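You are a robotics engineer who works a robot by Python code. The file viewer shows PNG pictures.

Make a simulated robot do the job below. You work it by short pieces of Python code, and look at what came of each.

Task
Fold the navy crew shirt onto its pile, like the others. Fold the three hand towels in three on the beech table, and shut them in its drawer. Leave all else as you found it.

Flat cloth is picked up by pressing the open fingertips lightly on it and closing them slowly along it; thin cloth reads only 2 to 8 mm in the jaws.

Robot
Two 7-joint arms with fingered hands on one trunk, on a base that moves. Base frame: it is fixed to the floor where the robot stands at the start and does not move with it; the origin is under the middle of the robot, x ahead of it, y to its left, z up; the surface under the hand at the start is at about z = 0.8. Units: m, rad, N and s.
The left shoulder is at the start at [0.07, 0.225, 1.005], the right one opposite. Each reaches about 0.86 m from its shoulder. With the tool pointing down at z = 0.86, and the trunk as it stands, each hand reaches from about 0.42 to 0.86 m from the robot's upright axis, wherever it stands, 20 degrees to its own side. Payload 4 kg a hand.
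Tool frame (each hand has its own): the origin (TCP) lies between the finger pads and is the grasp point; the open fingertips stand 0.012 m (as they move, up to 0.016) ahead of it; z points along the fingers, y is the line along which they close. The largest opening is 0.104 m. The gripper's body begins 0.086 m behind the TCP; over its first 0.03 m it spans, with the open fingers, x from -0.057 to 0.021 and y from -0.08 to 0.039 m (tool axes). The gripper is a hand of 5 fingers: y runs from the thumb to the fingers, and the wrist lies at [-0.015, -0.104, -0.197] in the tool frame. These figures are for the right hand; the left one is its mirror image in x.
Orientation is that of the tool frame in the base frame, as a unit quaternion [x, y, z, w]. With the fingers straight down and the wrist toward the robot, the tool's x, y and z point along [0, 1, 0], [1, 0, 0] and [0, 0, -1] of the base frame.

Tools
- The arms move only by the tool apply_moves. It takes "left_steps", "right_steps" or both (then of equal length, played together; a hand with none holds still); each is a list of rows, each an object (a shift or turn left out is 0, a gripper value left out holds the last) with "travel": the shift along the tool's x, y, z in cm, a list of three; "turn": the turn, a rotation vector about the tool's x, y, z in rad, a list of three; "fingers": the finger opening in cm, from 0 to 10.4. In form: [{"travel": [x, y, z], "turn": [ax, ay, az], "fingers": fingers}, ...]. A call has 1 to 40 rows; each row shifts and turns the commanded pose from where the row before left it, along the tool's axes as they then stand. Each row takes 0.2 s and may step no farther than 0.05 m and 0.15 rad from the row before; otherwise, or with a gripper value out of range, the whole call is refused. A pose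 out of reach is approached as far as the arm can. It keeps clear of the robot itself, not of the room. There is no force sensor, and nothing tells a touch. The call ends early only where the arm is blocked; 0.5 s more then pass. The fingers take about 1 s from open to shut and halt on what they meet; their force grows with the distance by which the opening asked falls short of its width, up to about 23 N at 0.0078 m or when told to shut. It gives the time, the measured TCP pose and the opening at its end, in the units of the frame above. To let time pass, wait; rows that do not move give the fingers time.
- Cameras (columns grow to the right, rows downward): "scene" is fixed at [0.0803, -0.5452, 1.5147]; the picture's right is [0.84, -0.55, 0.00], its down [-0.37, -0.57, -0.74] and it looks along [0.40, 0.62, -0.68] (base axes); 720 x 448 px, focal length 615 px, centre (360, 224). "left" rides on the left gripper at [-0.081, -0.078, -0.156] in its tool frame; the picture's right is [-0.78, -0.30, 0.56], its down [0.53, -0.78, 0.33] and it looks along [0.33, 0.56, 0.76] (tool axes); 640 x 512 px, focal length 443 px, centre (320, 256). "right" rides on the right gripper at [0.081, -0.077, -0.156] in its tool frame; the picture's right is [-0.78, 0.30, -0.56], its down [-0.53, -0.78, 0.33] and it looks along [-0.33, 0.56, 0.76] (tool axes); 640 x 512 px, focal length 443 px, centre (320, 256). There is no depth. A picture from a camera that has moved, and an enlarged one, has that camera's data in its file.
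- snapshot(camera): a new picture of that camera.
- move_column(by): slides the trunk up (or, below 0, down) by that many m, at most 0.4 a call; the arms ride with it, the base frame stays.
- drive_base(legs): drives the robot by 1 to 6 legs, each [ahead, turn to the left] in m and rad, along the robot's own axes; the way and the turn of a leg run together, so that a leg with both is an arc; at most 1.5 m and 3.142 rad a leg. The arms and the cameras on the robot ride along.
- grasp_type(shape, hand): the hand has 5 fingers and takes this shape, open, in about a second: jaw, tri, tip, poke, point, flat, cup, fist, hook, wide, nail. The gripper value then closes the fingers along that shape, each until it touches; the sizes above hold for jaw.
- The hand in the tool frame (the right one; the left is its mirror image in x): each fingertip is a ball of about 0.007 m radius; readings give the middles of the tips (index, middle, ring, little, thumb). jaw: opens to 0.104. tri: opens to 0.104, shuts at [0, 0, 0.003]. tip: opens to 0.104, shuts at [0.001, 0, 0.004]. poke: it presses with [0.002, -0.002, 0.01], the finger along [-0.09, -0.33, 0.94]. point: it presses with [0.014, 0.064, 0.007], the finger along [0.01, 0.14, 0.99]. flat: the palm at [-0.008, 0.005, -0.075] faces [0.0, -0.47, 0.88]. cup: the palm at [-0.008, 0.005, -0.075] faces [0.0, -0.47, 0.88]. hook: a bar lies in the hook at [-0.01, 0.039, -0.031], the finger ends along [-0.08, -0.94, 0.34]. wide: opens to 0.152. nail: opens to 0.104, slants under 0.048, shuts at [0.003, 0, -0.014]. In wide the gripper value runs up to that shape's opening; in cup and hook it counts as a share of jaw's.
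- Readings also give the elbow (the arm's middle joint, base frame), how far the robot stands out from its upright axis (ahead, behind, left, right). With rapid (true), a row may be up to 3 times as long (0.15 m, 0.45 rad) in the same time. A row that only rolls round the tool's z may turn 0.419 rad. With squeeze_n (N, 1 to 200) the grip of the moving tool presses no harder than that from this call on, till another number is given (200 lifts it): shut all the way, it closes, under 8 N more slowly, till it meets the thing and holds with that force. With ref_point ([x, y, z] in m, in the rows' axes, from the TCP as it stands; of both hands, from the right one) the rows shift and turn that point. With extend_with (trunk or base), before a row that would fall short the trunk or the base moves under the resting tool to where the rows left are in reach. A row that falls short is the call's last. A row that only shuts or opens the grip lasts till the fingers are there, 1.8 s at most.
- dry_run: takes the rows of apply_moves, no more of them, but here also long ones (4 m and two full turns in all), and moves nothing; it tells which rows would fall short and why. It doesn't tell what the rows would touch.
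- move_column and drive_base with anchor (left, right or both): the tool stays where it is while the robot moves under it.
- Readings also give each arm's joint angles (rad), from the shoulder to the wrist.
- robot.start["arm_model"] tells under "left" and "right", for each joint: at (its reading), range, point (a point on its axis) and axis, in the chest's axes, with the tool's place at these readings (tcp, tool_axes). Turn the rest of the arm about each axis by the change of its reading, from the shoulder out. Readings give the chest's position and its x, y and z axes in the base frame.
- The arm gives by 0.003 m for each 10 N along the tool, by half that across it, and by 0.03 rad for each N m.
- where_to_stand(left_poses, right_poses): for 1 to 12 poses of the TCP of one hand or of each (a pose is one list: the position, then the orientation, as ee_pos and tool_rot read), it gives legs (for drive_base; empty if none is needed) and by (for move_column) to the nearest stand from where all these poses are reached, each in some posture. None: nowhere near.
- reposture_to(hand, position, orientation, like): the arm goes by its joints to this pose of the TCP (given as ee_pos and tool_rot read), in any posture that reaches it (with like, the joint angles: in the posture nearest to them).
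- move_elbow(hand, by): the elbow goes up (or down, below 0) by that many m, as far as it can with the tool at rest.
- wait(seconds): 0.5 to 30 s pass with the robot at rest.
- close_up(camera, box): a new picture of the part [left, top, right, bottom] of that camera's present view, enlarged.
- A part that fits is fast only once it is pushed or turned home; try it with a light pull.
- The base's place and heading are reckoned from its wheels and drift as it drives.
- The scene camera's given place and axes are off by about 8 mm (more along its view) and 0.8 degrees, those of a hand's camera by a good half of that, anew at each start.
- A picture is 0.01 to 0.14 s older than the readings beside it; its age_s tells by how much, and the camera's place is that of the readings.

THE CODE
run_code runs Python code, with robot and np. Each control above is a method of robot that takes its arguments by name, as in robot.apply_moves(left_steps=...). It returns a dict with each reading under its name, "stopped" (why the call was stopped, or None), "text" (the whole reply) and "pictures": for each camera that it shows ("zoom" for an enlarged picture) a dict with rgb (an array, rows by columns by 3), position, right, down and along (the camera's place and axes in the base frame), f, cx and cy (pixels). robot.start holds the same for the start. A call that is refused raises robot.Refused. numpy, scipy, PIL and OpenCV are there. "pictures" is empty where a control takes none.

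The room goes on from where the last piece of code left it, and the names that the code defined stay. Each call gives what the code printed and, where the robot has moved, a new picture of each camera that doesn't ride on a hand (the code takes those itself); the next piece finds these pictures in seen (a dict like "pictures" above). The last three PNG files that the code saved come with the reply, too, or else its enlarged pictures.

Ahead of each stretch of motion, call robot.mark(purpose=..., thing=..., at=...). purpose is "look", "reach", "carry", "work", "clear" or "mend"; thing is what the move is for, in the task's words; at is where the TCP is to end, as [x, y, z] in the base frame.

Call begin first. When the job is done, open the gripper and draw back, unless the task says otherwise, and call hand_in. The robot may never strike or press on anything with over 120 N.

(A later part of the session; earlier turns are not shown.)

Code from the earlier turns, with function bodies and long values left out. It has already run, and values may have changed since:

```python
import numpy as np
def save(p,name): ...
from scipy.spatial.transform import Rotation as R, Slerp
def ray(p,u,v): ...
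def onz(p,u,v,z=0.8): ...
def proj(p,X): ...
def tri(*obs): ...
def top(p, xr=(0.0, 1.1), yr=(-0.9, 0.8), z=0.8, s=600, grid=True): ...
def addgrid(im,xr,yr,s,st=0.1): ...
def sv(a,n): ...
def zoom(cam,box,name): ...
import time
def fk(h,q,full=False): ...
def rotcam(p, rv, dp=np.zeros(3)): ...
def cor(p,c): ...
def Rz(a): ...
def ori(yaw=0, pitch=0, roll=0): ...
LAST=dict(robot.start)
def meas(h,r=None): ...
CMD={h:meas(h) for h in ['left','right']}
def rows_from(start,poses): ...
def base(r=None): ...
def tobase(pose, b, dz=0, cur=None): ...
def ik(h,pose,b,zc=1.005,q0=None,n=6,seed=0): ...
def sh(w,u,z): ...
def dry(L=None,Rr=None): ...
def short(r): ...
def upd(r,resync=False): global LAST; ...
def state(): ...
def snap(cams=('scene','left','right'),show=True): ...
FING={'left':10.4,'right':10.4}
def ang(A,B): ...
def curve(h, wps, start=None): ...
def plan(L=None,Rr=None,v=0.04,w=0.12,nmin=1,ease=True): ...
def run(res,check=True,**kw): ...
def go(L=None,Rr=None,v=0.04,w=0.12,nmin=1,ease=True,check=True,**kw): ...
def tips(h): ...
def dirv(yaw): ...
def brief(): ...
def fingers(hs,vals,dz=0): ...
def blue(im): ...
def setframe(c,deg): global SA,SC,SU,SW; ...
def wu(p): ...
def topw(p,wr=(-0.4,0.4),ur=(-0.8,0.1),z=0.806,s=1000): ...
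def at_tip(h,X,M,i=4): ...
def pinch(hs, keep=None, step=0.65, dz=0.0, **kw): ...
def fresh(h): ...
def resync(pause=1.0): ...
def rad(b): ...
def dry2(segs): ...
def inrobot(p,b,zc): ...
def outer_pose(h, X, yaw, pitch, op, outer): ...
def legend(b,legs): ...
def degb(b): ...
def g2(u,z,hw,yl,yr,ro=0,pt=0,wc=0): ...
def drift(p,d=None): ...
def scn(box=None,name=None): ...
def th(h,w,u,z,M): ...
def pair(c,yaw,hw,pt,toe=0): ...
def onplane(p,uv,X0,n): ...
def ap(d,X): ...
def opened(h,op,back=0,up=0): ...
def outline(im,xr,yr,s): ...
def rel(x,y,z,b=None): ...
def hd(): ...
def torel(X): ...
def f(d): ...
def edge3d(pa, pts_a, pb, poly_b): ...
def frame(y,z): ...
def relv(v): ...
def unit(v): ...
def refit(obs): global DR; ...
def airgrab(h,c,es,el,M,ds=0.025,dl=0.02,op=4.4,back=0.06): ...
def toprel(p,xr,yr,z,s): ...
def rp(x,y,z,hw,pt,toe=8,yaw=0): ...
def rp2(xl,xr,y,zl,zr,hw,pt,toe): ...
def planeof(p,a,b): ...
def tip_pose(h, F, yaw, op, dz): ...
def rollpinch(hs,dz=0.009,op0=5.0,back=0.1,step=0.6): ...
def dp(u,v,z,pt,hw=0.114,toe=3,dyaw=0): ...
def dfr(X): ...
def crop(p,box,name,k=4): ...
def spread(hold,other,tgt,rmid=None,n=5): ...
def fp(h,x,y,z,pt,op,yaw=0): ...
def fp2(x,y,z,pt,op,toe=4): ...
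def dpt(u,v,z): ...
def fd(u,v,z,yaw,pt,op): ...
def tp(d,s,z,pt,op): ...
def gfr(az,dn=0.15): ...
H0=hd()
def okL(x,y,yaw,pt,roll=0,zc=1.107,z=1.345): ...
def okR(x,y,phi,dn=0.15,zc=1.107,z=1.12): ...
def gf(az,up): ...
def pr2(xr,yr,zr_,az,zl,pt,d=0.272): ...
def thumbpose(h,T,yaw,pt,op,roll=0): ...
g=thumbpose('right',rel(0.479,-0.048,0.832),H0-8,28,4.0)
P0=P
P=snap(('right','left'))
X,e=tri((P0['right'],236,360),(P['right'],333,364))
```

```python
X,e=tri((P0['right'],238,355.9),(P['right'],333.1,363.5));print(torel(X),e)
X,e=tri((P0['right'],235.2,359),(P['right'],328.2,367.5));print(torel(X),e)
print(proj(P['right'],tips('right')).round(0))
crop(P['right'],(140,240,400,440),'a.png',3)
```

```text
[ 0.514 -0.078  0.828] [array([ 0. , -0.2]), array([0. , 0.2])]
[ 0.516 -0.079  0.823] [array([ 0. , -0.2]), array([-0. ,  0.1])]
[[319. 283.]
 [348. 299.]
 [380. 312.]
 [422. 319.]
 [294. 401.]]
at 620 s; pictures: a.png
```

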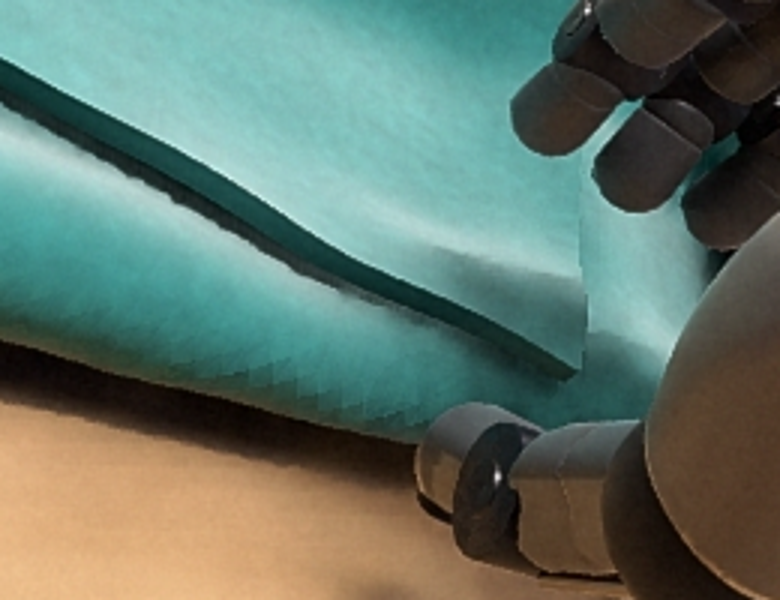

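```python
pl,Ml=CMD['left']
gl=(pl+relv([-0.012,0.006,0.05]),Ml)
g=thumbpose('right',rel(0.486,-0.044,0.824),H0-8,30,4.0)
robot.mark(purpose='reach',thing='green hand towel, second corner',at=list(g[0]))
P0=P
r=go([gl],[g],v=0.02)
time.sleep(0.5)
P=snap(('right','left'))
brief();print([torel(t) for t in tips('right')])
```

```text
l cmdz 0.9350 err [-0.2  0.2  0. ] rerr [-6. -0.  5.] w 0.0040 tipz [0.9284 0.927  0.9294 0.9285] tooltipz [ 4.2  3.6 -0.1 -0.7]
r cmdz 0.8404 err [-0.   0.4  0.4] rerr [-3.  4.  4.] w 0.0385 tipz [0.8426 0.8438 0.8483 0.8174] tooltipz [ 5.1  4.1 -0.4  3. ]
[array([ 0.534, -0.044,  0.85 ]), array([ 0.532, -0.061,  0.851]), array([ 0.529, -0.076,  0.855]), array([ 0.522, -0.092,  0.867]), array([ 0.486, -0.044,  0.824])]
at 622 s; pictures: scene, right.png, left.png
```

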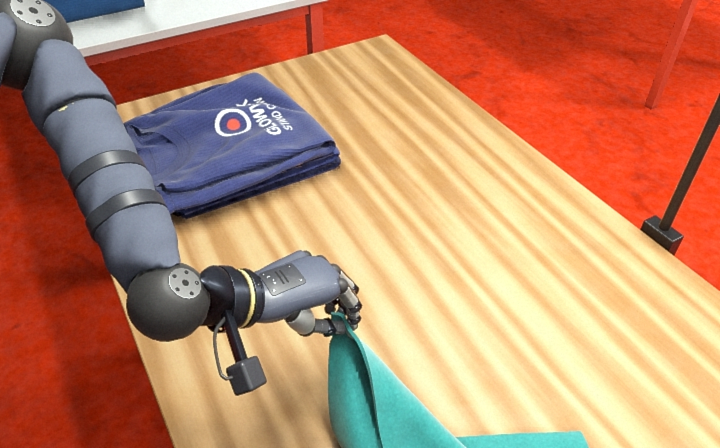

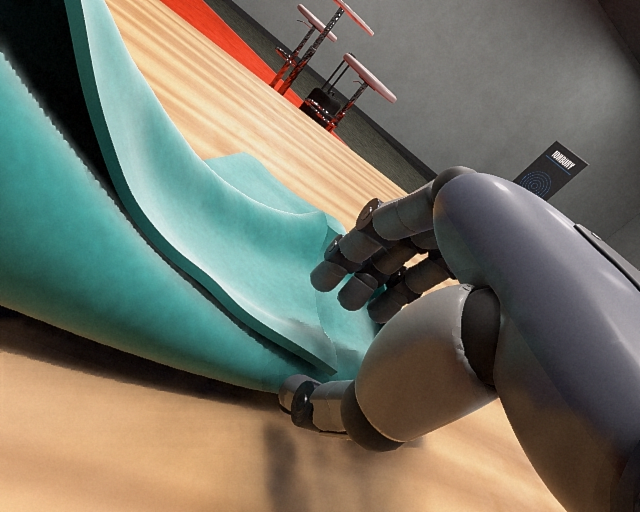

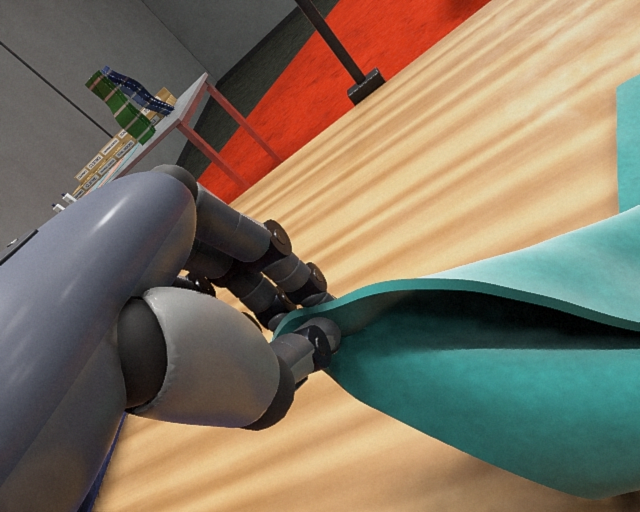

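```python
zp=zoom('right',[200,260,400,420],'a.png')
for z in [0.82,0.825,0.83,0.835]:
    print(z,torel(onz(P['right'],338,371,z)),torel(onz(P['right'],290,345,z)),torel(onz(P['right'],240,311,z)))
print('outline',[torel(onz(P['right'],u,v,0.808)) for u,v in [(2,306),(100,347),(200,376),(278,393)]])
print(torel(P['right']['position']))
```

```text
0.82 [ 0.52  -0.078  0.82 ] [ 0.522 -0.048  0.82 ] [ 0.529 -0.02   0.82 ]
0.825 [ 0.514 -0.072  0.825] [ 0.516 -0.044  0.825] [ 0.523 -0.017  0.825]
0.83 [ 0.507 -0.067  0.83 ] [ 0.51 -0.04  0.83] [ 0.516 -0.014  0.83 ]
0.835 [ 0.501 -0.061  0.835] [ 0.504 -0.035  0.835] [ 0.509 -0.011  0.835]
outline [array([0.494, 0.06 , 0.808]), array([0.492, 0.028, 0.808]), array([ 0.496, -0.01 ,  0.808]), array([ 0.503, -0.049,  0.808])]
[0.377 0.053 0.937]
at 622 s; pictures: a.png
```

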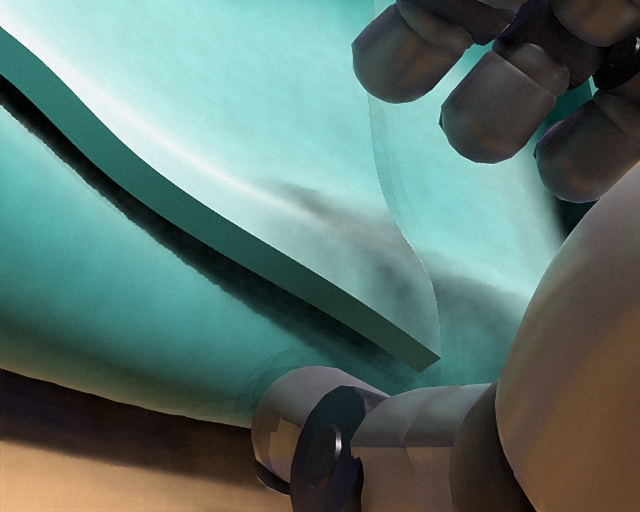

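```python
g1=thumbpose('right',rel(0.496,-0.042,0.8185),H0-8,31,3.7)
g2=thumbpose('right',rel(0.511,-0.042,0.8175),H0-8,33,3.1)
robot.mark(purpose='reach',thing='green hand towel, second corner',at=list(g2[0]))
P0=P
r=go(None,[g1,g2],v=0.008)
time.sleep(0.5)
P=snap(('right',))
zp=zoom('right',[200,260,400,420],'a.png')
brief();print([torel(t) for t in tips('right')])
```

```text
l cmdz 0.9350 err [-0.   0.3 -0.3] rerr [-6. -0.  5.] w 0.0040 tipz [0.9281 0.9267 0.9291 0.9282] tooltipz [ 4.2  3.6 -0.1 -0.7]
r cmdz 0.8327 err [0.4 0.9 0.5] rerr [ 2. -2.  6.] w 0.0293 tipz [0.8355 0.8347 0.838  0.8116] tooltipz [3.3 4.4 0.4 2.9]
[array([ 0.55 , -0.04 ,  0.842]), array([ 0.549, -0.057,  0.842]), array([ 0.544, -0.073,  0.845]), array([ 0.537, -0.089,  0.858]), array([ 0.512, -0.041,  0.819])]
at 623 s; pictures: scene, right.png, a.png
```

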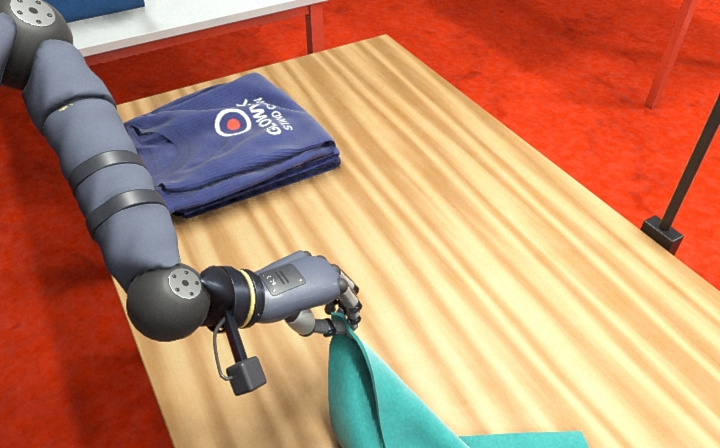

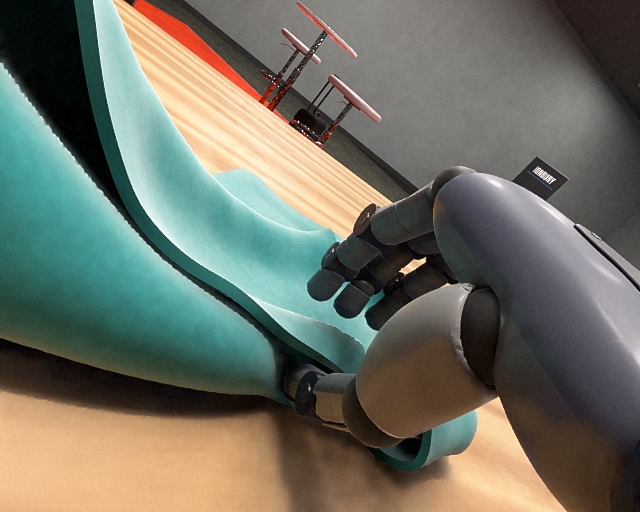

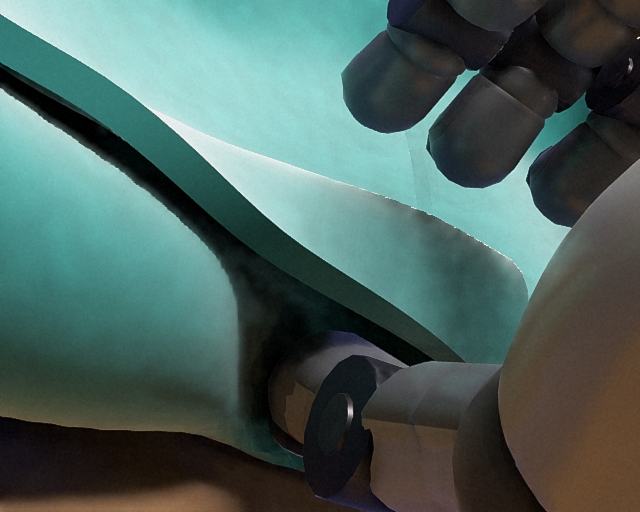

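```python
g1=thumbpose('right',rel(0.522,-0.044,0.8195),H0-8,34,2.75)
g2=thumbpose('right',rel(0.528,-0.044,0.829),H0-8,35,2.4)
g3=thumbpose('right',rel(0.530,-0.044,0.843),H0-8,35,2.4)
robot.mark(purpose='reach',thing='green hand towel, second corner',at=list(g3[0]))
P0=P
r=go(None,[g1,g2,g3],v=0.009)
time.sleep(0.5)
P=snap(('right',))
zp=zoom('right',[200,260,400,420],'a.png')
brief();print([torel(t) for t in tips('right')])
```

```text
l cmdz 0.9350 err [-0.   0.3 -0.3] rerr [-6. -0.  5.] w 0.0040 tipz [0.9281 0.9267 0.9291 0.9282] tooltipz [ 4.2  3.6 -0.1 -0.7]
r cmdz 0.8568 err [0.5 0.4 0.4] rerr [3. 8. 3.] w 0.0238 tipz [0.8578 0.8579 0.8606 0.8359] tooltipz [4.2 4.3 0.3 3.7]
[array([ 0.564, -0.043,  0.865]), array([ 0.562, -0.059,  0.865]), array([ 0.557, -0.075,  0.868]), array([ 0.55, -0.09,  0.88]), array([ 0.53 , -0.044,  0.843])]
at 625 s; pictures: scene, right.png, a.png
```

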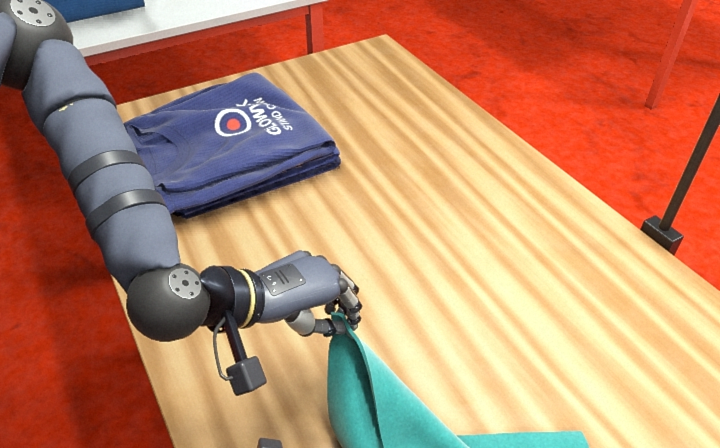

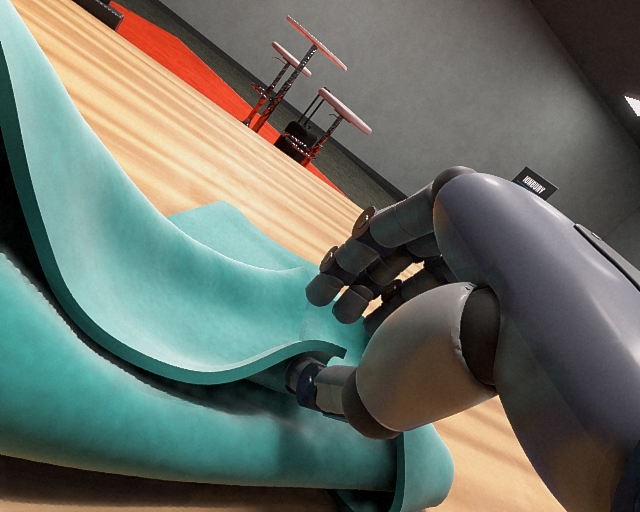

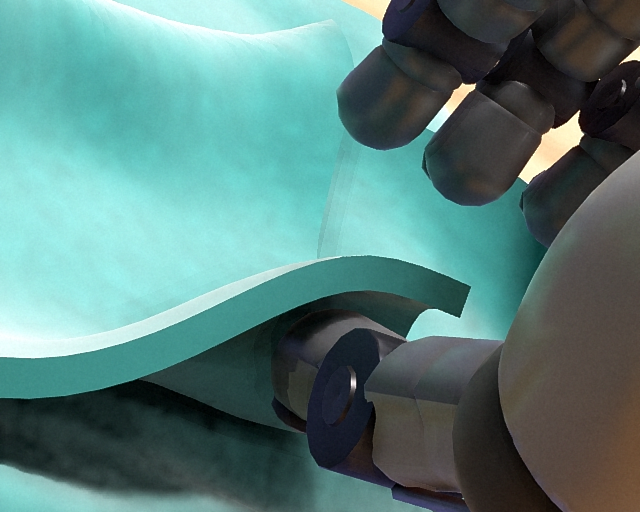

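```python
g1=thumbpose('right',rel(0.545,-0.041,0.8385),H0-8,28,2.4)
robot.mark(purpose='reach',thing='green hand towel, second corner',at=list(g1[0]))
P0=P
r=go(None,[g1],v=0.008)
time.sleep(0.5)
P=snap(('right',))
zp=zoom('right',[200,260,400,420],'a.png')
brief();print([torel(t) for t in tips('right')])
```

```text
l cmdz 0.9350 err [-0.   0.3 -0.4] rerr [-6. -0.  5.] w 0.0040 tipz [0.928  0.9266 0.929  0.9281] tooltipz [ 4.2  3.6 -0.1 -0.7]
r cmdz 0.8504 err [0.2 0.6 0.4] rerr [2. 1. 4.] w 0.0237 tipz [0.8492 0.8493 0.8523 0.8312] tooltipz [4.2 4.3 0.3 3.7]
[array([ 0.581, -0.04 ,  0.856]), array([ 0.579, -0.056,  0.856]), array([ 0.574, -0.072,  0.859]), array([ 0.569, -0.087,  0.872]), array([ 0.545, -0.041,  0.838])]
at 626 s; pictures: scene, right.png, a.png
```

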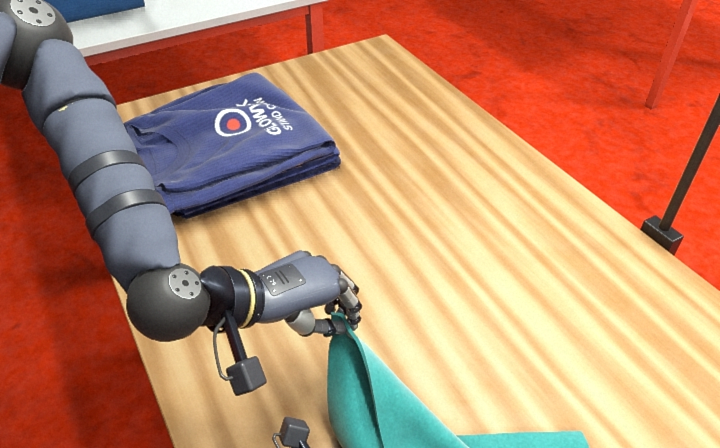

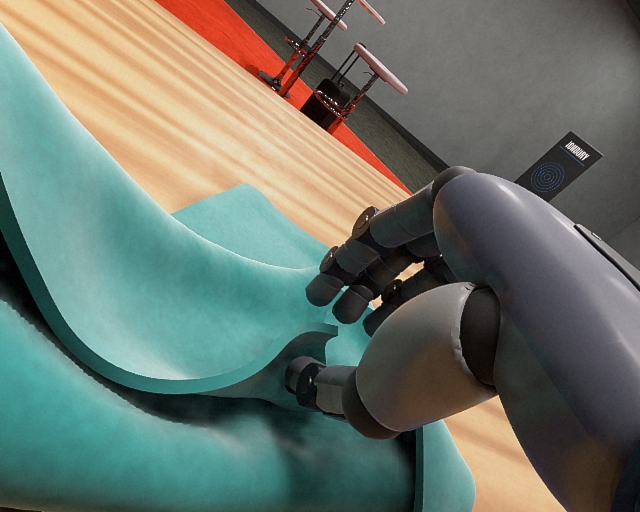

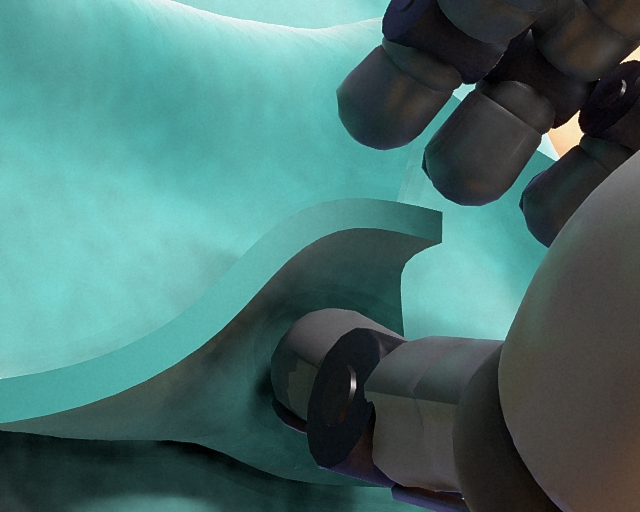

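```python
T=rel(0.545,-0.040,0.8385)
rows=[thumbpose('right',T,H0-8,25,1.8),thumbpose('right',T,H0-8,23,1.2),thumbpose('right',T,H0-8,22,0.6)]
l=rows[-1];rows+= [(l[0],l[1],0.0),(l[0],l[1],None)]
robot.mark(purpose='reach',thing='green hand towel, second corner',at=list(l[0]))
r=run({'right':rows},check=False)
time.sleep(0.5)
P=snap(('right',))
zp=zoom('right',[200,260,400,420],'a.png')
brief();print([torel(t) for t in tips('right')])
```

```text
l cmdz 0.9350 err [ 0.1  0.3 -0.3] rerr [-6. -0.  5.] w 0.0040 tipz [0.9281 0.9267 0.9291 0.9282] tooltipz [ 4.2  3.6 -0.1 -0.7]
r cmdz 0.8453 err [0.2 0.7 0.1] rerr [-1. -3.  4.] w 0.0029 tipz [0.8381 0.8394 0.8392 0.8408] tooltipz [ 4.6  0.7  1.  -1.5]
[array([ 0.566, -0.034,  0.845]), array([ 0.557, -0.05 ,  0.846]), array([ 0.555, -0.068,  0.846]), array([ 0.55 , -0.084,  0.859]), array([ 0.556, -0.041,  0.848])]
at 628 s; pictures: scene, right.png, a.png
```

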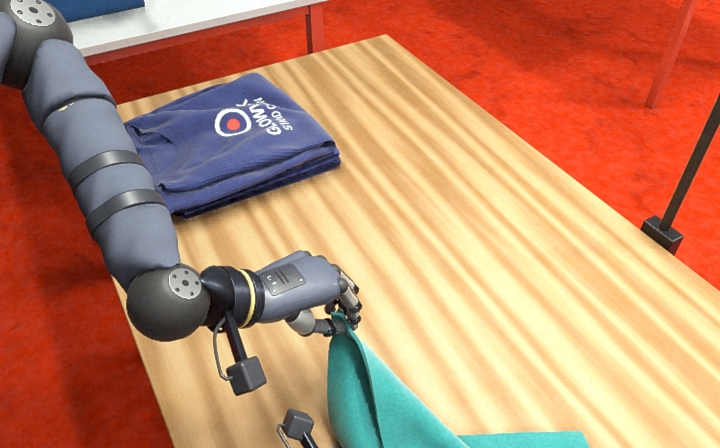

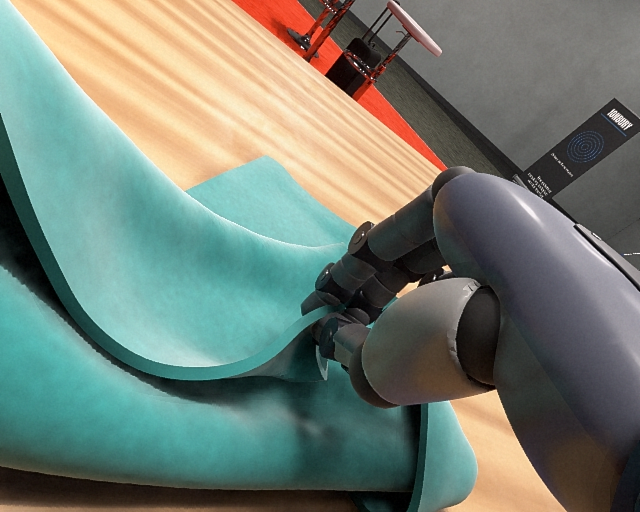

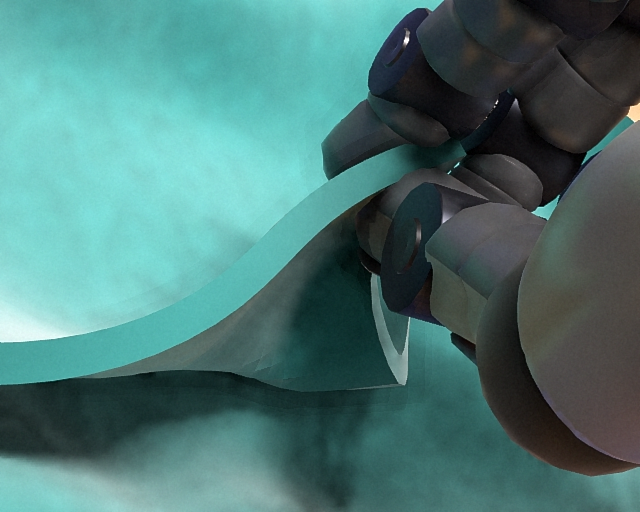

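```python
zp=zoom('right',[280,280,387,366],'a.png')
print(np.array(LAST['right_fingertips']));print(np.array(LAST['left_fingertips']))
print(proj(zp,tips('right')).round(0))
zp2=zoom('left',[253,280,360,366],'b.png')
print(proj(zp2,tips('left')).round(0))
```

```text
[[ 0.0084  0.0104  0.0046]
 [-0.0092  0.0043  0.0007]
 [-0.027   0.0044  0.001 ]
 [-0.0431  0.0076 -0.0118]
 [ 0.0001  0.0028 -0.0015]]
[[-0.0069  0.0114  0.0042]
 [ 0.0106  0.0064  0.0036]
 [ 0.0276  0.004  -0.0001]
 [ 0.043   0.006  -0.0122]
 [-0.0034 -0.0005 -0.0007]]
[[150. 181.]
 [340. 356.]
 [518. 465.]
 [796. 497.]
 [253. 307.]]
[[ 461.  175.]
 [ 296.  344.]
 [ 106.  469.]
 [-156.  514.]
 [ 437.  324.]]
at 628 s; pictures: a.png, b.png
```

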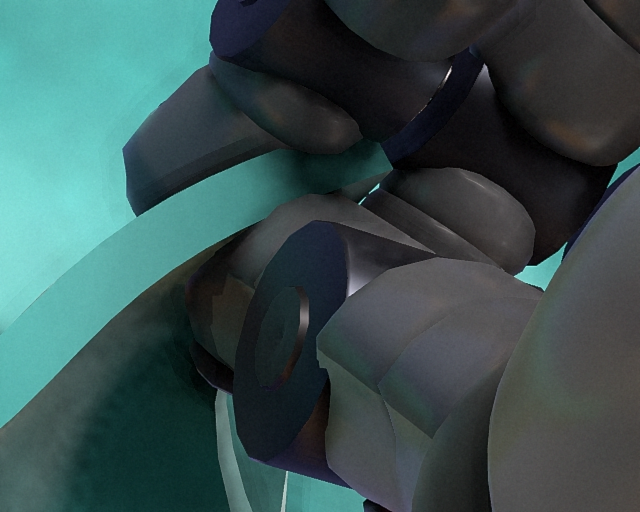

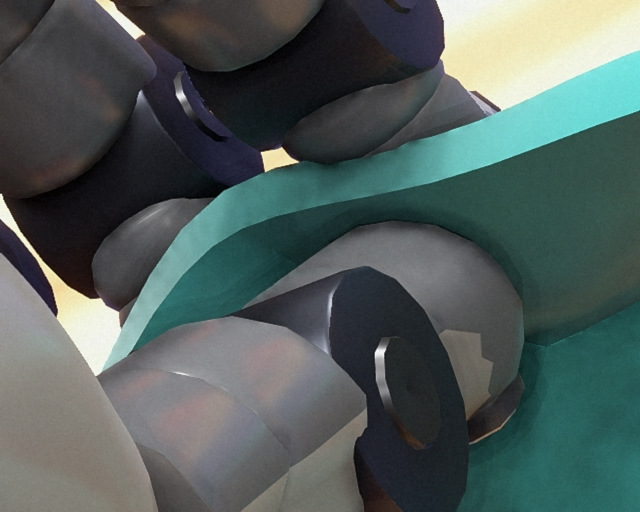

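```python
print([j['range'] for j in robot.start['arm_model']['right']['joints']] if 'joints' in robot.start['arm_model']['right'] else robot.start['arm_model']['right'])
g=(rel(0.543,-0.071,0.843),ori(H0-4,24))
robot.mark(purpose='mend',thing='green hand towel, second corner held too near its hem',at=list(g[0]))
r=go(None,[g],v=0.012)
time.sleep(0.5)
P=snap(('right',))
brief();state()
```

```text
{'at': [0.84282, 1.35298, 0.00454, 1.94168, 1.4392, -1.83609, 0.37385], 'range': [[-1.15192, 2.96706], [-0.40143, 2.56563], [-2.56563, 2.56563], [0.03491, 2.51327], [-2.86234, 2.86234], [-2.00713, 2.00713], [-3.00197, 3.00197]], 'point': [[0.0698, -0.1549, 0.0001], [0.0698, -0.2249, 0.0001], [0.0858, -0.3215, -0.0141], [0.1363, -0.5471, -0.0323], [0.1995, -0.5303, 0.0449], [0.3173, -0.4559, 0.2031], [0.3504, -0.4559, 0.1593]], 'axis': [[0.0, -1.0, 0.0001], [-0.6653, -0.0001, -0.7466], [0.1614, -0.9764, -0.1437], [-0.732, -0.2161, 0.6461], [0.5584, 0.353, 0.7507], [0.2909, -0.9308, 0.2213], [0.6033, -0.001, -0.7975]], 'slides': [False, False, False, False, False, False, False], 'tcp': [0.4221, -0.4411, 0.0061], 'tool_axes': [[0.0003, 1.0, -0.0011], [1.0, -0.0003, 0.0018], [0.0018, -0.0011, -1.0]]}
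l cmdz 0.9350 err [-0.   0.2 -0.3] rerr [-6. -0.  5.] w 0.0040 tipz [0.9281 0.9267 0.9291 0.9282] tooltipz [ 4.2  3.6 -0.1 -0.7]
r cmdz 0.8430 err [ 0.4  0.7 -0.5] rerr [-1.  5. -0.] w 0.0025 tipz [0.836  0.8366 0.8361 0.8371] tooltipz [ 4.1  1.   1.3 -0.9]
left pos [ 0.3547 -0.1628  0.9347] err [-0.   0.2 -0.3] rerr [-0.006 -0.     0.005] w 0.004 q [ 1.46  0.79 -2.11  2.16  0.05 -1.34  1.97] elb [0.16, 0.125, 1.222]
right pos [ 0.3583 -0.4063  0.8425] err [ 0.4  0.7 -0.5] rerr [-0.001  0.005 -0.   ] w 0.0025 q [ 1.12  0.45 -1.95  1.79 -0.08 -1.41  1.97] elb [0.145, -0.674, 1.119]
base [-0.18, -0.3041, -0.059] chest [-0.1761, -0.304, 1.2575] t 629.3
at 629 s; pictures: scene, right.png
```

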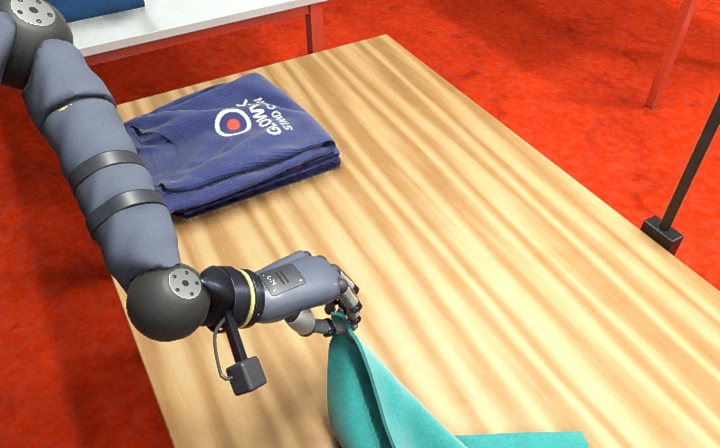

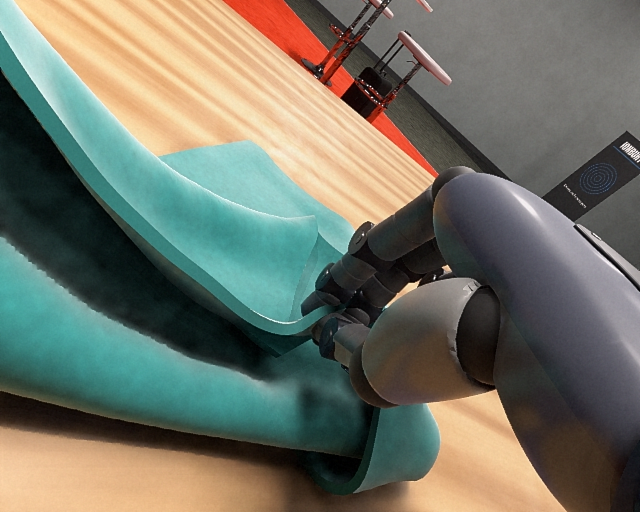

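```python
gl=(rel(0.533,0.176,0.89),CMD['left'][1])
g=(rel(0.537,-0.076,0.842),ori(H0-2,34))
robot.mark(purpose='mend',thing='green hand towel, second corner held too near its hem',at=list(g[0]))
r=go([gl],[g],v=0.02)
time.sleep(0.5)
P=snap(('right','left'))
brief()
```

```text
l cmdz 0.8900 err [-0.1  0.  -0.5] rerr [-6. -0.  5.] w 0.0040 tipz [0.8829 0.8815 0.8839 0.883 ] tooltipz [ 4.2  3.6 -0.1 -0.7]
r cmdz 0.8420 err [ 0.4  0.4 -0.2] rerr [1. 2. 3.] w 0.0025 tipz [0.8374 0.8367 0.8361 0.8366] tooltipz [ 4.1  1.   1.3 -0.9]
at 631 s; pictures: scene, right.png, left.png
```

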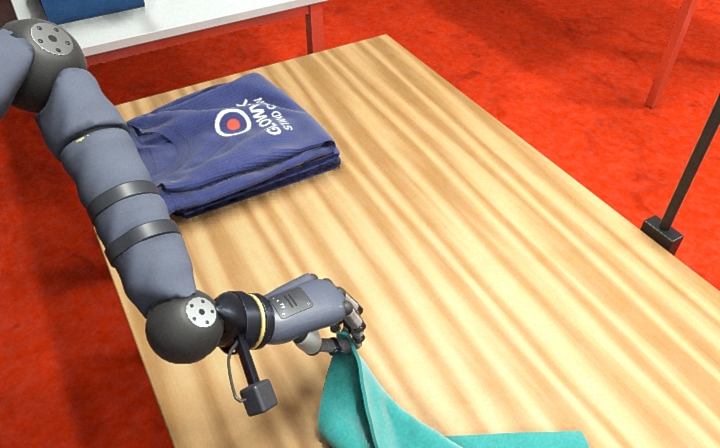

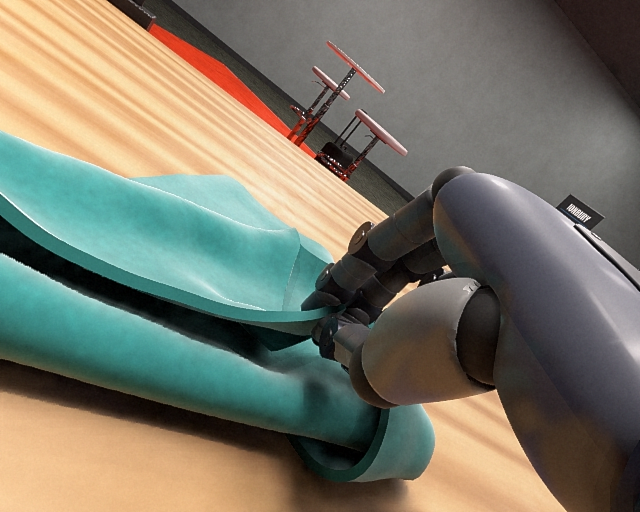

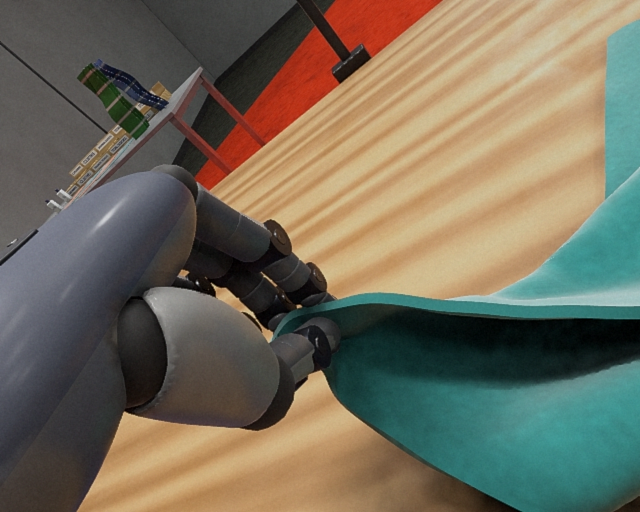

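```python
T0=tips('right')[4];print(torel(T0))
T=lambda dx,dy,dz: T0+relv([dx,dy,dz])
rows=[thumbpose('right',T(0.001,0.002,-0.004),H0-2,34,1.0),
      thumbpose('right',T(0.001,0.008,-0.005),H0-2,34,1.4),
      thumbpose('right',T(0.001,0.016,-0.005),H0-2,34,1.4),
      thumbpose('right',T(0.001,0.022,-0.005),H0-2,34,1.4)]
rows[2]=rows[2][:2]+(None,);rows[3]=rows[3][:2]+(None,)
print([torel(x[0]) for x in rows])
robot.mark(purpose='mend',thing='green hand towel, second corner held too near its hem',at=list(rows[-1][0]))
r=run({'right':rows})
time.sleep(0.5)
P=snap(('right',))
zp=zoom('right',[200,260,400,420],'a.png')
brief();print([torel(t) for t in tips('right')])
```

```text
[ 0.538 -0.077  0.844]
[array([ 0.548, -0.076,  0.849]), array([ 0.55 , -0.07 ,  0.849]), array([ 0.55 , -0.062,  0.849]), array([ 0.55 , -0.056,  0.849])]
l cmdz 0.8900 err [-0.2 -0.1 -0.3] rerr [-6. -0.  5.] w 0.0040 tipz [0.8831 0.8817 0.8841 0.8832] tooltipz [ 4.2  3.6 -0.1 -0.7]
r cmdz 0.8493 err [0.2 0.6 0.2] rerr [2. 1. 1.] w 0.0156 tipz [0.8473 0.847  0.8498 0.8309] tooltipz [3.9 4.1 1.3 3. ]
[array([ 0.564, -0.05 ,  0.854]), array([ 0.564, -0.067,  0.854]), array([ 0.562, -0.083,  0.857]), array([ 0.556, -0.098,  0.87 ]), array([ 0.538, -0.055,  0.838])]
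at 632 s; pictures: scene, right.png, a.png
```

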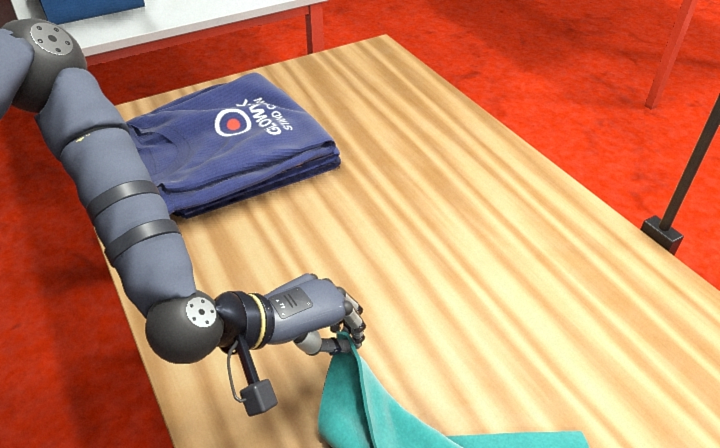

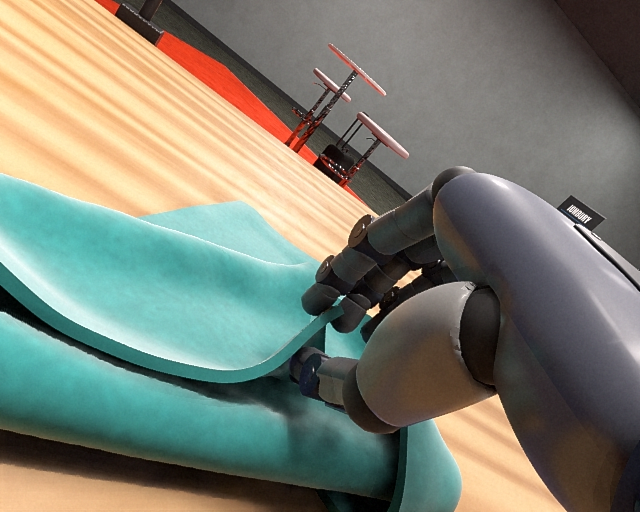

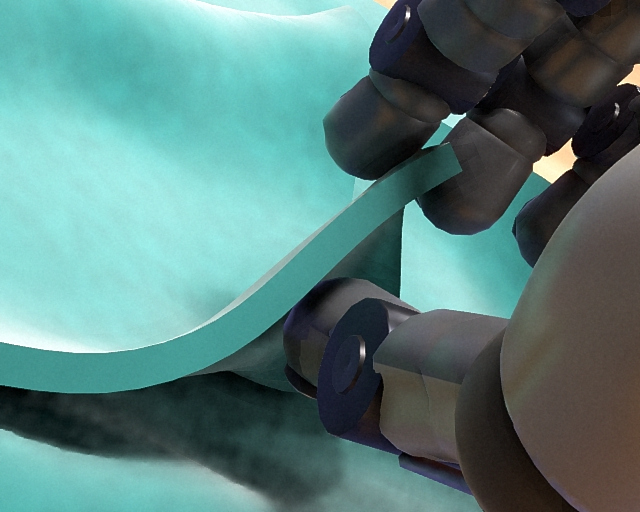

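```python
T0=tips('right')[4]
M1=ori(H0-2,34)
def tp(T,M,op): return (np.array(T)-M@np.array([0,-(op/200+0.0077),0.003]),M,op)
def rz(M,a): return M@R.from_rotvec([0,0,np.radians(a)]).as_matrix()
# which sign takes the fingers toward tool +x (left)
print(rz(np.eye(3),-20)[:,1])
M2=rz(M1,-20)
rows=[tp(T0,M1,2.2),tp(T0,rz(M1,-6),2.7),tp(T0,rz(M1,-13),2.7)[:2]+(None,),tp(T0,M2,2.7)[:2]+(None,)]
robot.mark(purpose='mend',thing='green hand towel, second corner held too near its hem',at=list(rows[-1][0]))
r=run({'right':rows})
time.sleep(0.5)
P=snap(('right',))
zp=zoom('right',[200,260,400,420],'a.png')
brief();print([torel(t) for t in tips('right')])
```

```text
[0.34202014 0.93969262 0.        ]
l cmdz 0.8900 err [-0.2 -0.2 -0.4] rerr [-6. -0.  5.] w 0.0040 tipz [0.883  0.8816 0.884  0.8831] tooltipz [ 4.2  3.6 -0.1 -0.7]
r cmdz 0.8515 err [ 0.5 -0.2 -0.2] rerr [-1.  4.  2.] w 0.0268 tipz [0.8501 0.8541 0.8597 0.8314] tooltipz [4.1 4.  1.3 2.3]
[array([ 0.57 , -0.037,  0.857]), array([ 0.576, -0.052,  0.861]), array([ 0.578, -0.068,  0.867]), array([ 0.576, -0.082,  0.882]), array([ 0.538, -0.056,  0.838])]
at 633 s; pictures: scene, right.png, a.png
```

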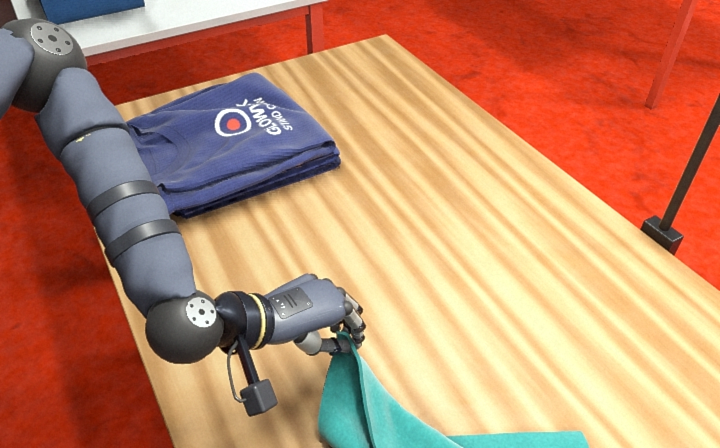

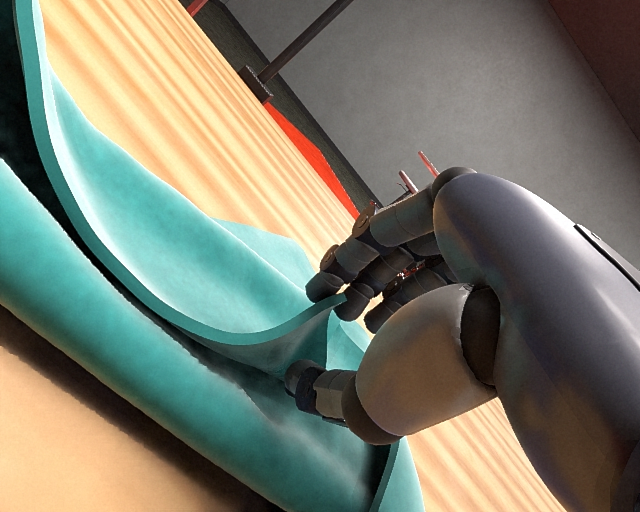

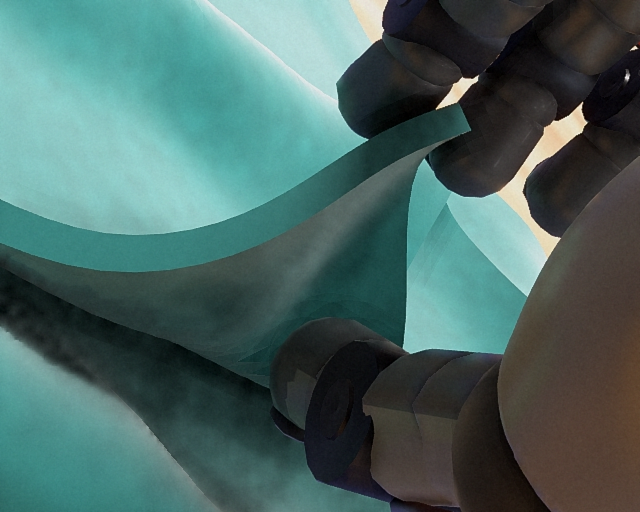

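```python
T0=tips('right')[4]+M2@np.array([0.003,0,0])+[0,0,0.002]
rows=[tp(T0,M2,2.1),tp(T0,M2,1.5),tp(T0,M2,1.0)]
robot.mark(purpose='mend',thing='green hand towel, second corner held too near its hem',at=list(rows[-1][0]))
r=run({'right':rows})
time.sleep(0.5)
P=snap(('right',))
zp=zoom('right',[200,260,400,420],'a.png')
brief();print([torel(t) for t in tips('right')])
```

```text
l cmdz 0.8900 err [ 0.  -0.2 -0.4] rerr [-6. -0.  5.] w 0.0040 tipz [0.883  0.8816 0.884  0.8831] tooltipz [ 4.2  3.6 -0.1 -0.7]
r cmdz 0.8489 err [1.  0.7 0.3] rerr [2. 4. 1.] w 0.0133 tipz [0.8435 0.8482 0.8534 0.8364] tooltipz [ 2.8  3.4 -0.5  0.9]
[array([ 0.554, -0.039,  0.851]), array([ 0.562, -0.055,  0.855]), array([ 0.562, -0.071,  0.86 ]), array([ 0.56 , -0.086,  0.873]), array([ 0.54 , -0.05 ,  0.843])]
at 635 s; pictures: scene, right.png, a.png
```

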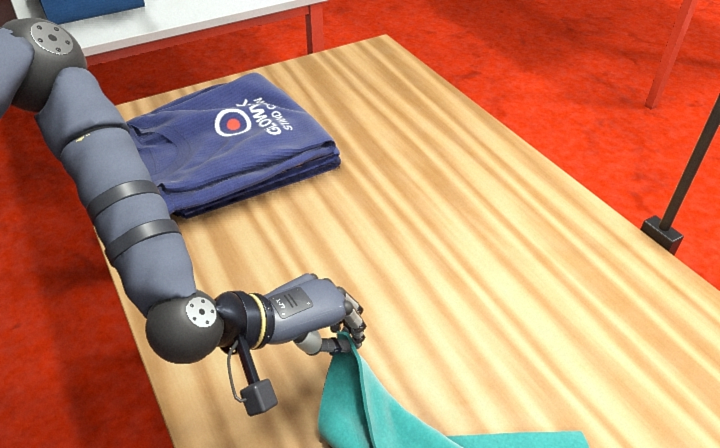

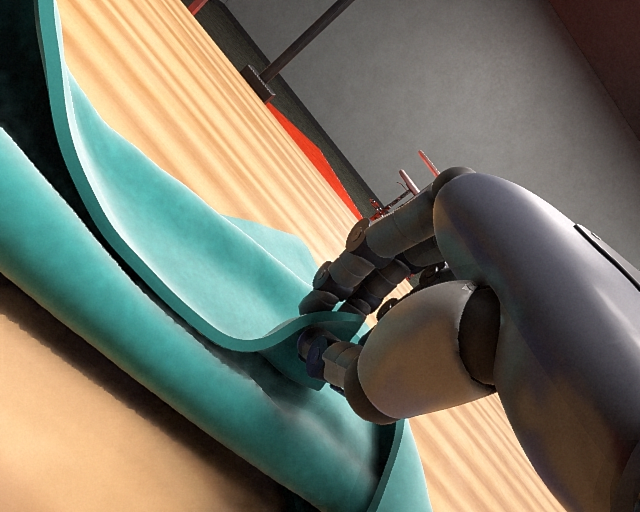

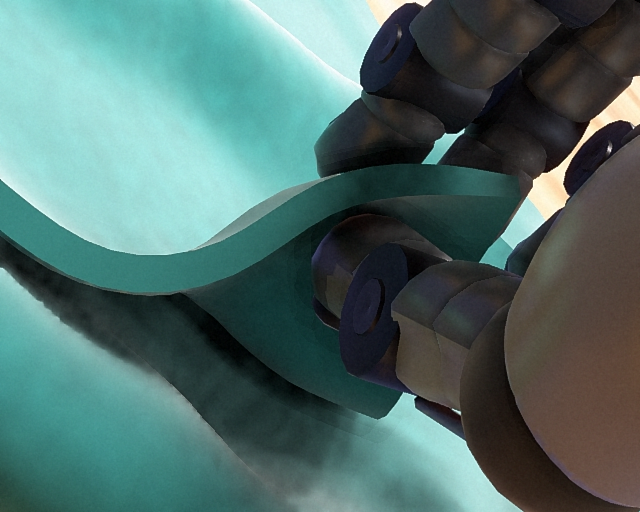

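```python
p,M=CMD['right']
robot.mark(purpose='reach',thing='green hand towel, second corner',at=list(p))
r=run({'right':[(p-M[:,1]*0.002,M,0.5),(p-M[:,1]*0.002,M,0.0),(p-M[:,1]*0.002,M,None)]},check=False)
brief()
zp=zoom('right',[200,260,400,420],'a.png')
a=pair(rel(0.54,0.045,0.95),H0,0.119,28,8)
robot.mark(purpose='work',thing='green hand towel: lift by two corners',at=list(a[1][0]))
r=go([a[0]],[a[1]],v=0.025)
time.sleep(0.5)
P=snap(('right','left'))
brief()
```

```text
l cmdz 0.8900 err [ 0.  -0.1 -0.3] rerr [-6. -0.  5.] w 0.0040 tipz [0.8831 0.8817 0.8841 0.8832] tooltipz [ 4.2  3.6 -0.1 -0.7]
r cmdz 0.8479 err [ 0.1  0.4 -0.1] rerr [2. 4. 1.] w 0.0034 tipz [0.8411 0.8451 0.8485 0.8374] tooltipz [ 4.   1.8 -0.3  1.3]
l cmdz 0.9500 err [-0.3 -0.3 -0.2] rerr [-6. -0.  5.] w 0.0040 tipz [0.9445 0.9426 0.9446 0.9432] tooltipz [ 4.2  3.6 -0.1 -0.7]
r cmdz 0.9500 err [0.3 0.7 0.7] rerr [ 2. -0.  3.] w 0.0025 tipz [0.9441 0.9453 0.9446 0.9419] tooltipz [3.9 1.8 0.4 0.1]
at 638 s; pictures: scene, a.png, right.png, left.png
```

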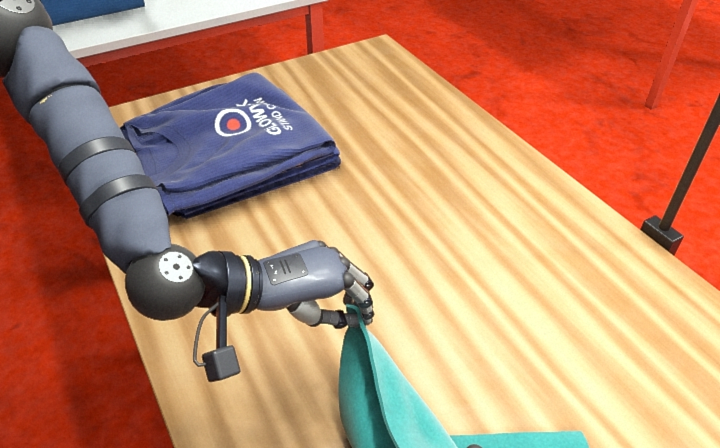

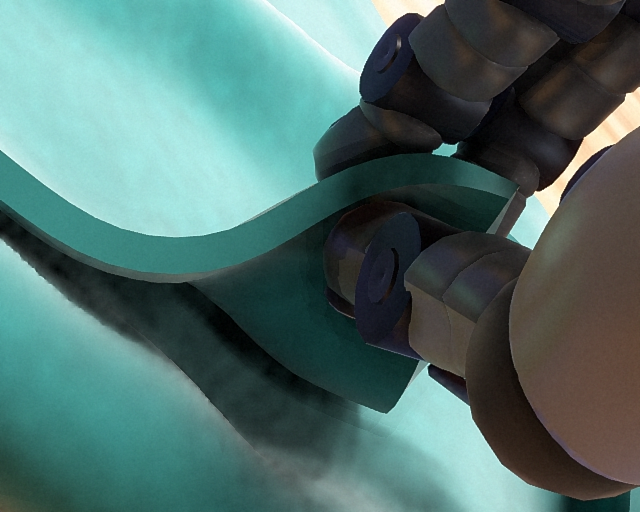

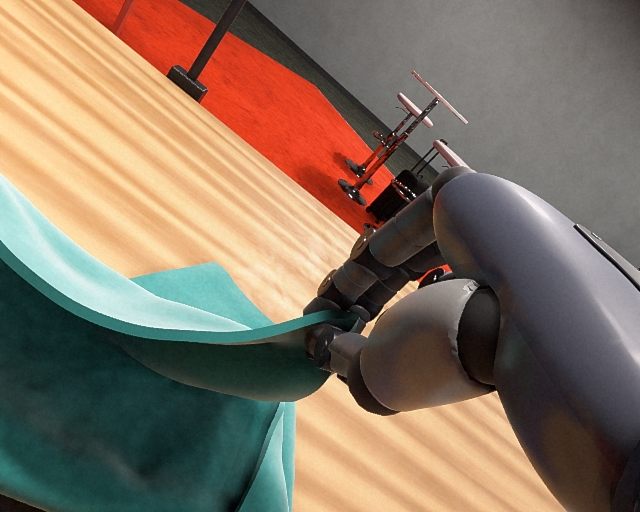

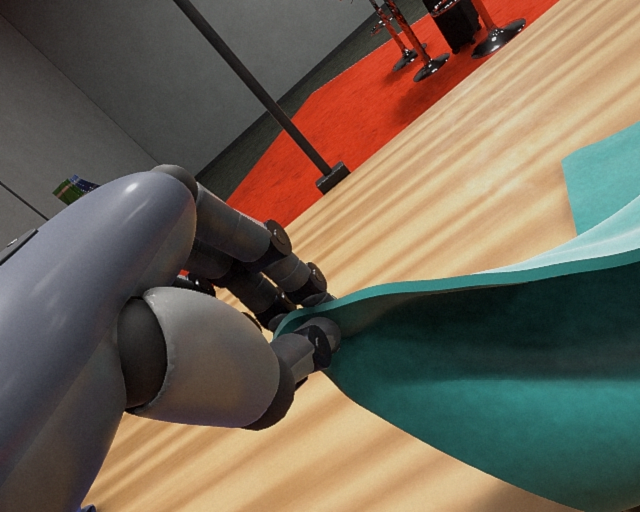

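```python
robot.mark(purpose='work',thing='green hand towel: lift by two corners',at=list(CMD['right'][0]))
r=upd(robot.move_column(by=-0.15,anchor='both'));print(r['text'][:300])
resync();state()
print(torel(CMD['left'][0]),torel(CMD['right'][0]))
```

```text
time_s: 640.7
left_ee_pos: [0.3694, -0.1721, 0.9501]
left_tool_rot: [0.749, 0.617, 0.152, 0.189]
left_gripper_width: 0.004
left_shape: jaw
left_fingertips: [[-0.0069, 0.0114, 0.0042], [0.0106, 0.0064, 0.0036], [0.0276, 0.004, -0.0001], [0.043, 0.006, -0.0122], [-0.0034, -0.0005, -0.0007]]
left_joint
left pos [ 0.3681 -0.1722  0.9505] err [0. 0. 0.] rerr [-0. -0.  0.] w 0.004 q [ 1.91  0.96 -2.08  2.34  0.32 -1.11  1.7 ] elb [0.116, 0.166, 1.166]
right pos [ 0.3549 -0.4094  0.9505] err [0. 0. 0.] rerr [-0.  0.  0.] w 0.0025 q [ 1.68  0.69 -1.81  2.27  0.37 -1.36  1.68] elb [0.135, -0.743, 1.134]
base [-0.18, -0.3041, -0.059] chest [-0.1761, -0.3039, 1.1086] t 640.7
[0.539 0.164 0.95 ] [ 0.54  -0.074  0.95 ]
at 641 s; pictures: scene
```

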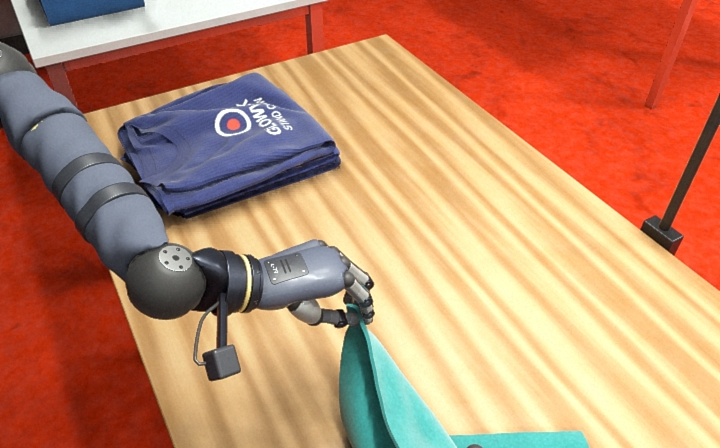

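```python
HW=0.119
W=[rp(0.585,0.025,1.06,HW,35),rp(0.645,0.005,1.19,HW,42),rp(0.70,-0.003,1.305,HW,48)]
robot.mark(purpose='work',thing='green hand towel: lift it to hang straight',at=list(W[-1][1][0]))
r=go([w[0] for w in W],[w[1] for w in W],v=0.035)
time.sleep(1.5)
P=snap()
brief();state()
```

```text
l cmdz 1.3050 err [ 2.5 -1.3 -1.4] rerr [ 6.  1. -0.] w 0.0040 tipz [1.3025 1.299  1.2998 1.2967] tooltipz [ 4.2  3.6 -0.1 -0.7]
r cmdz 1.3050 err [ 1.6  0.1 -1. ] rerr [ 2.  1. -1.] w 0.0025 tipz [1.3004 1.3009 1.2988 1.2942] tooltipz [3.9 1.8 0.4 0.1]
left pos [ 0.5281 -0.2309  1.3036] err [ 2.5 -1.3 -1.4] rerr [ 0.006  0.001 -0.   ] w 0.004 q [ 2.29  0.58 -1.83  1.52  0.88 -0.82  1.23] elb [0.135, 0.068, 1.292]
right pos [ 0.5132 -0.4671  1.304 ] err [ 1.6  0.1 -1. ] rerr [ 0.002  0.001 -0.001] w 0.0025 q [ 2.11  0.62 -1.56  1.53  0.82 -0.94  1.09] elb [0.111, -0.722, 1.25]
base [-0.1801, -0.3041, -0.059] chest [-0.1762, -0.304, 1.1071] t 644.2
at 647 s; pictures: scene, scene.png, left.png, right.png
```

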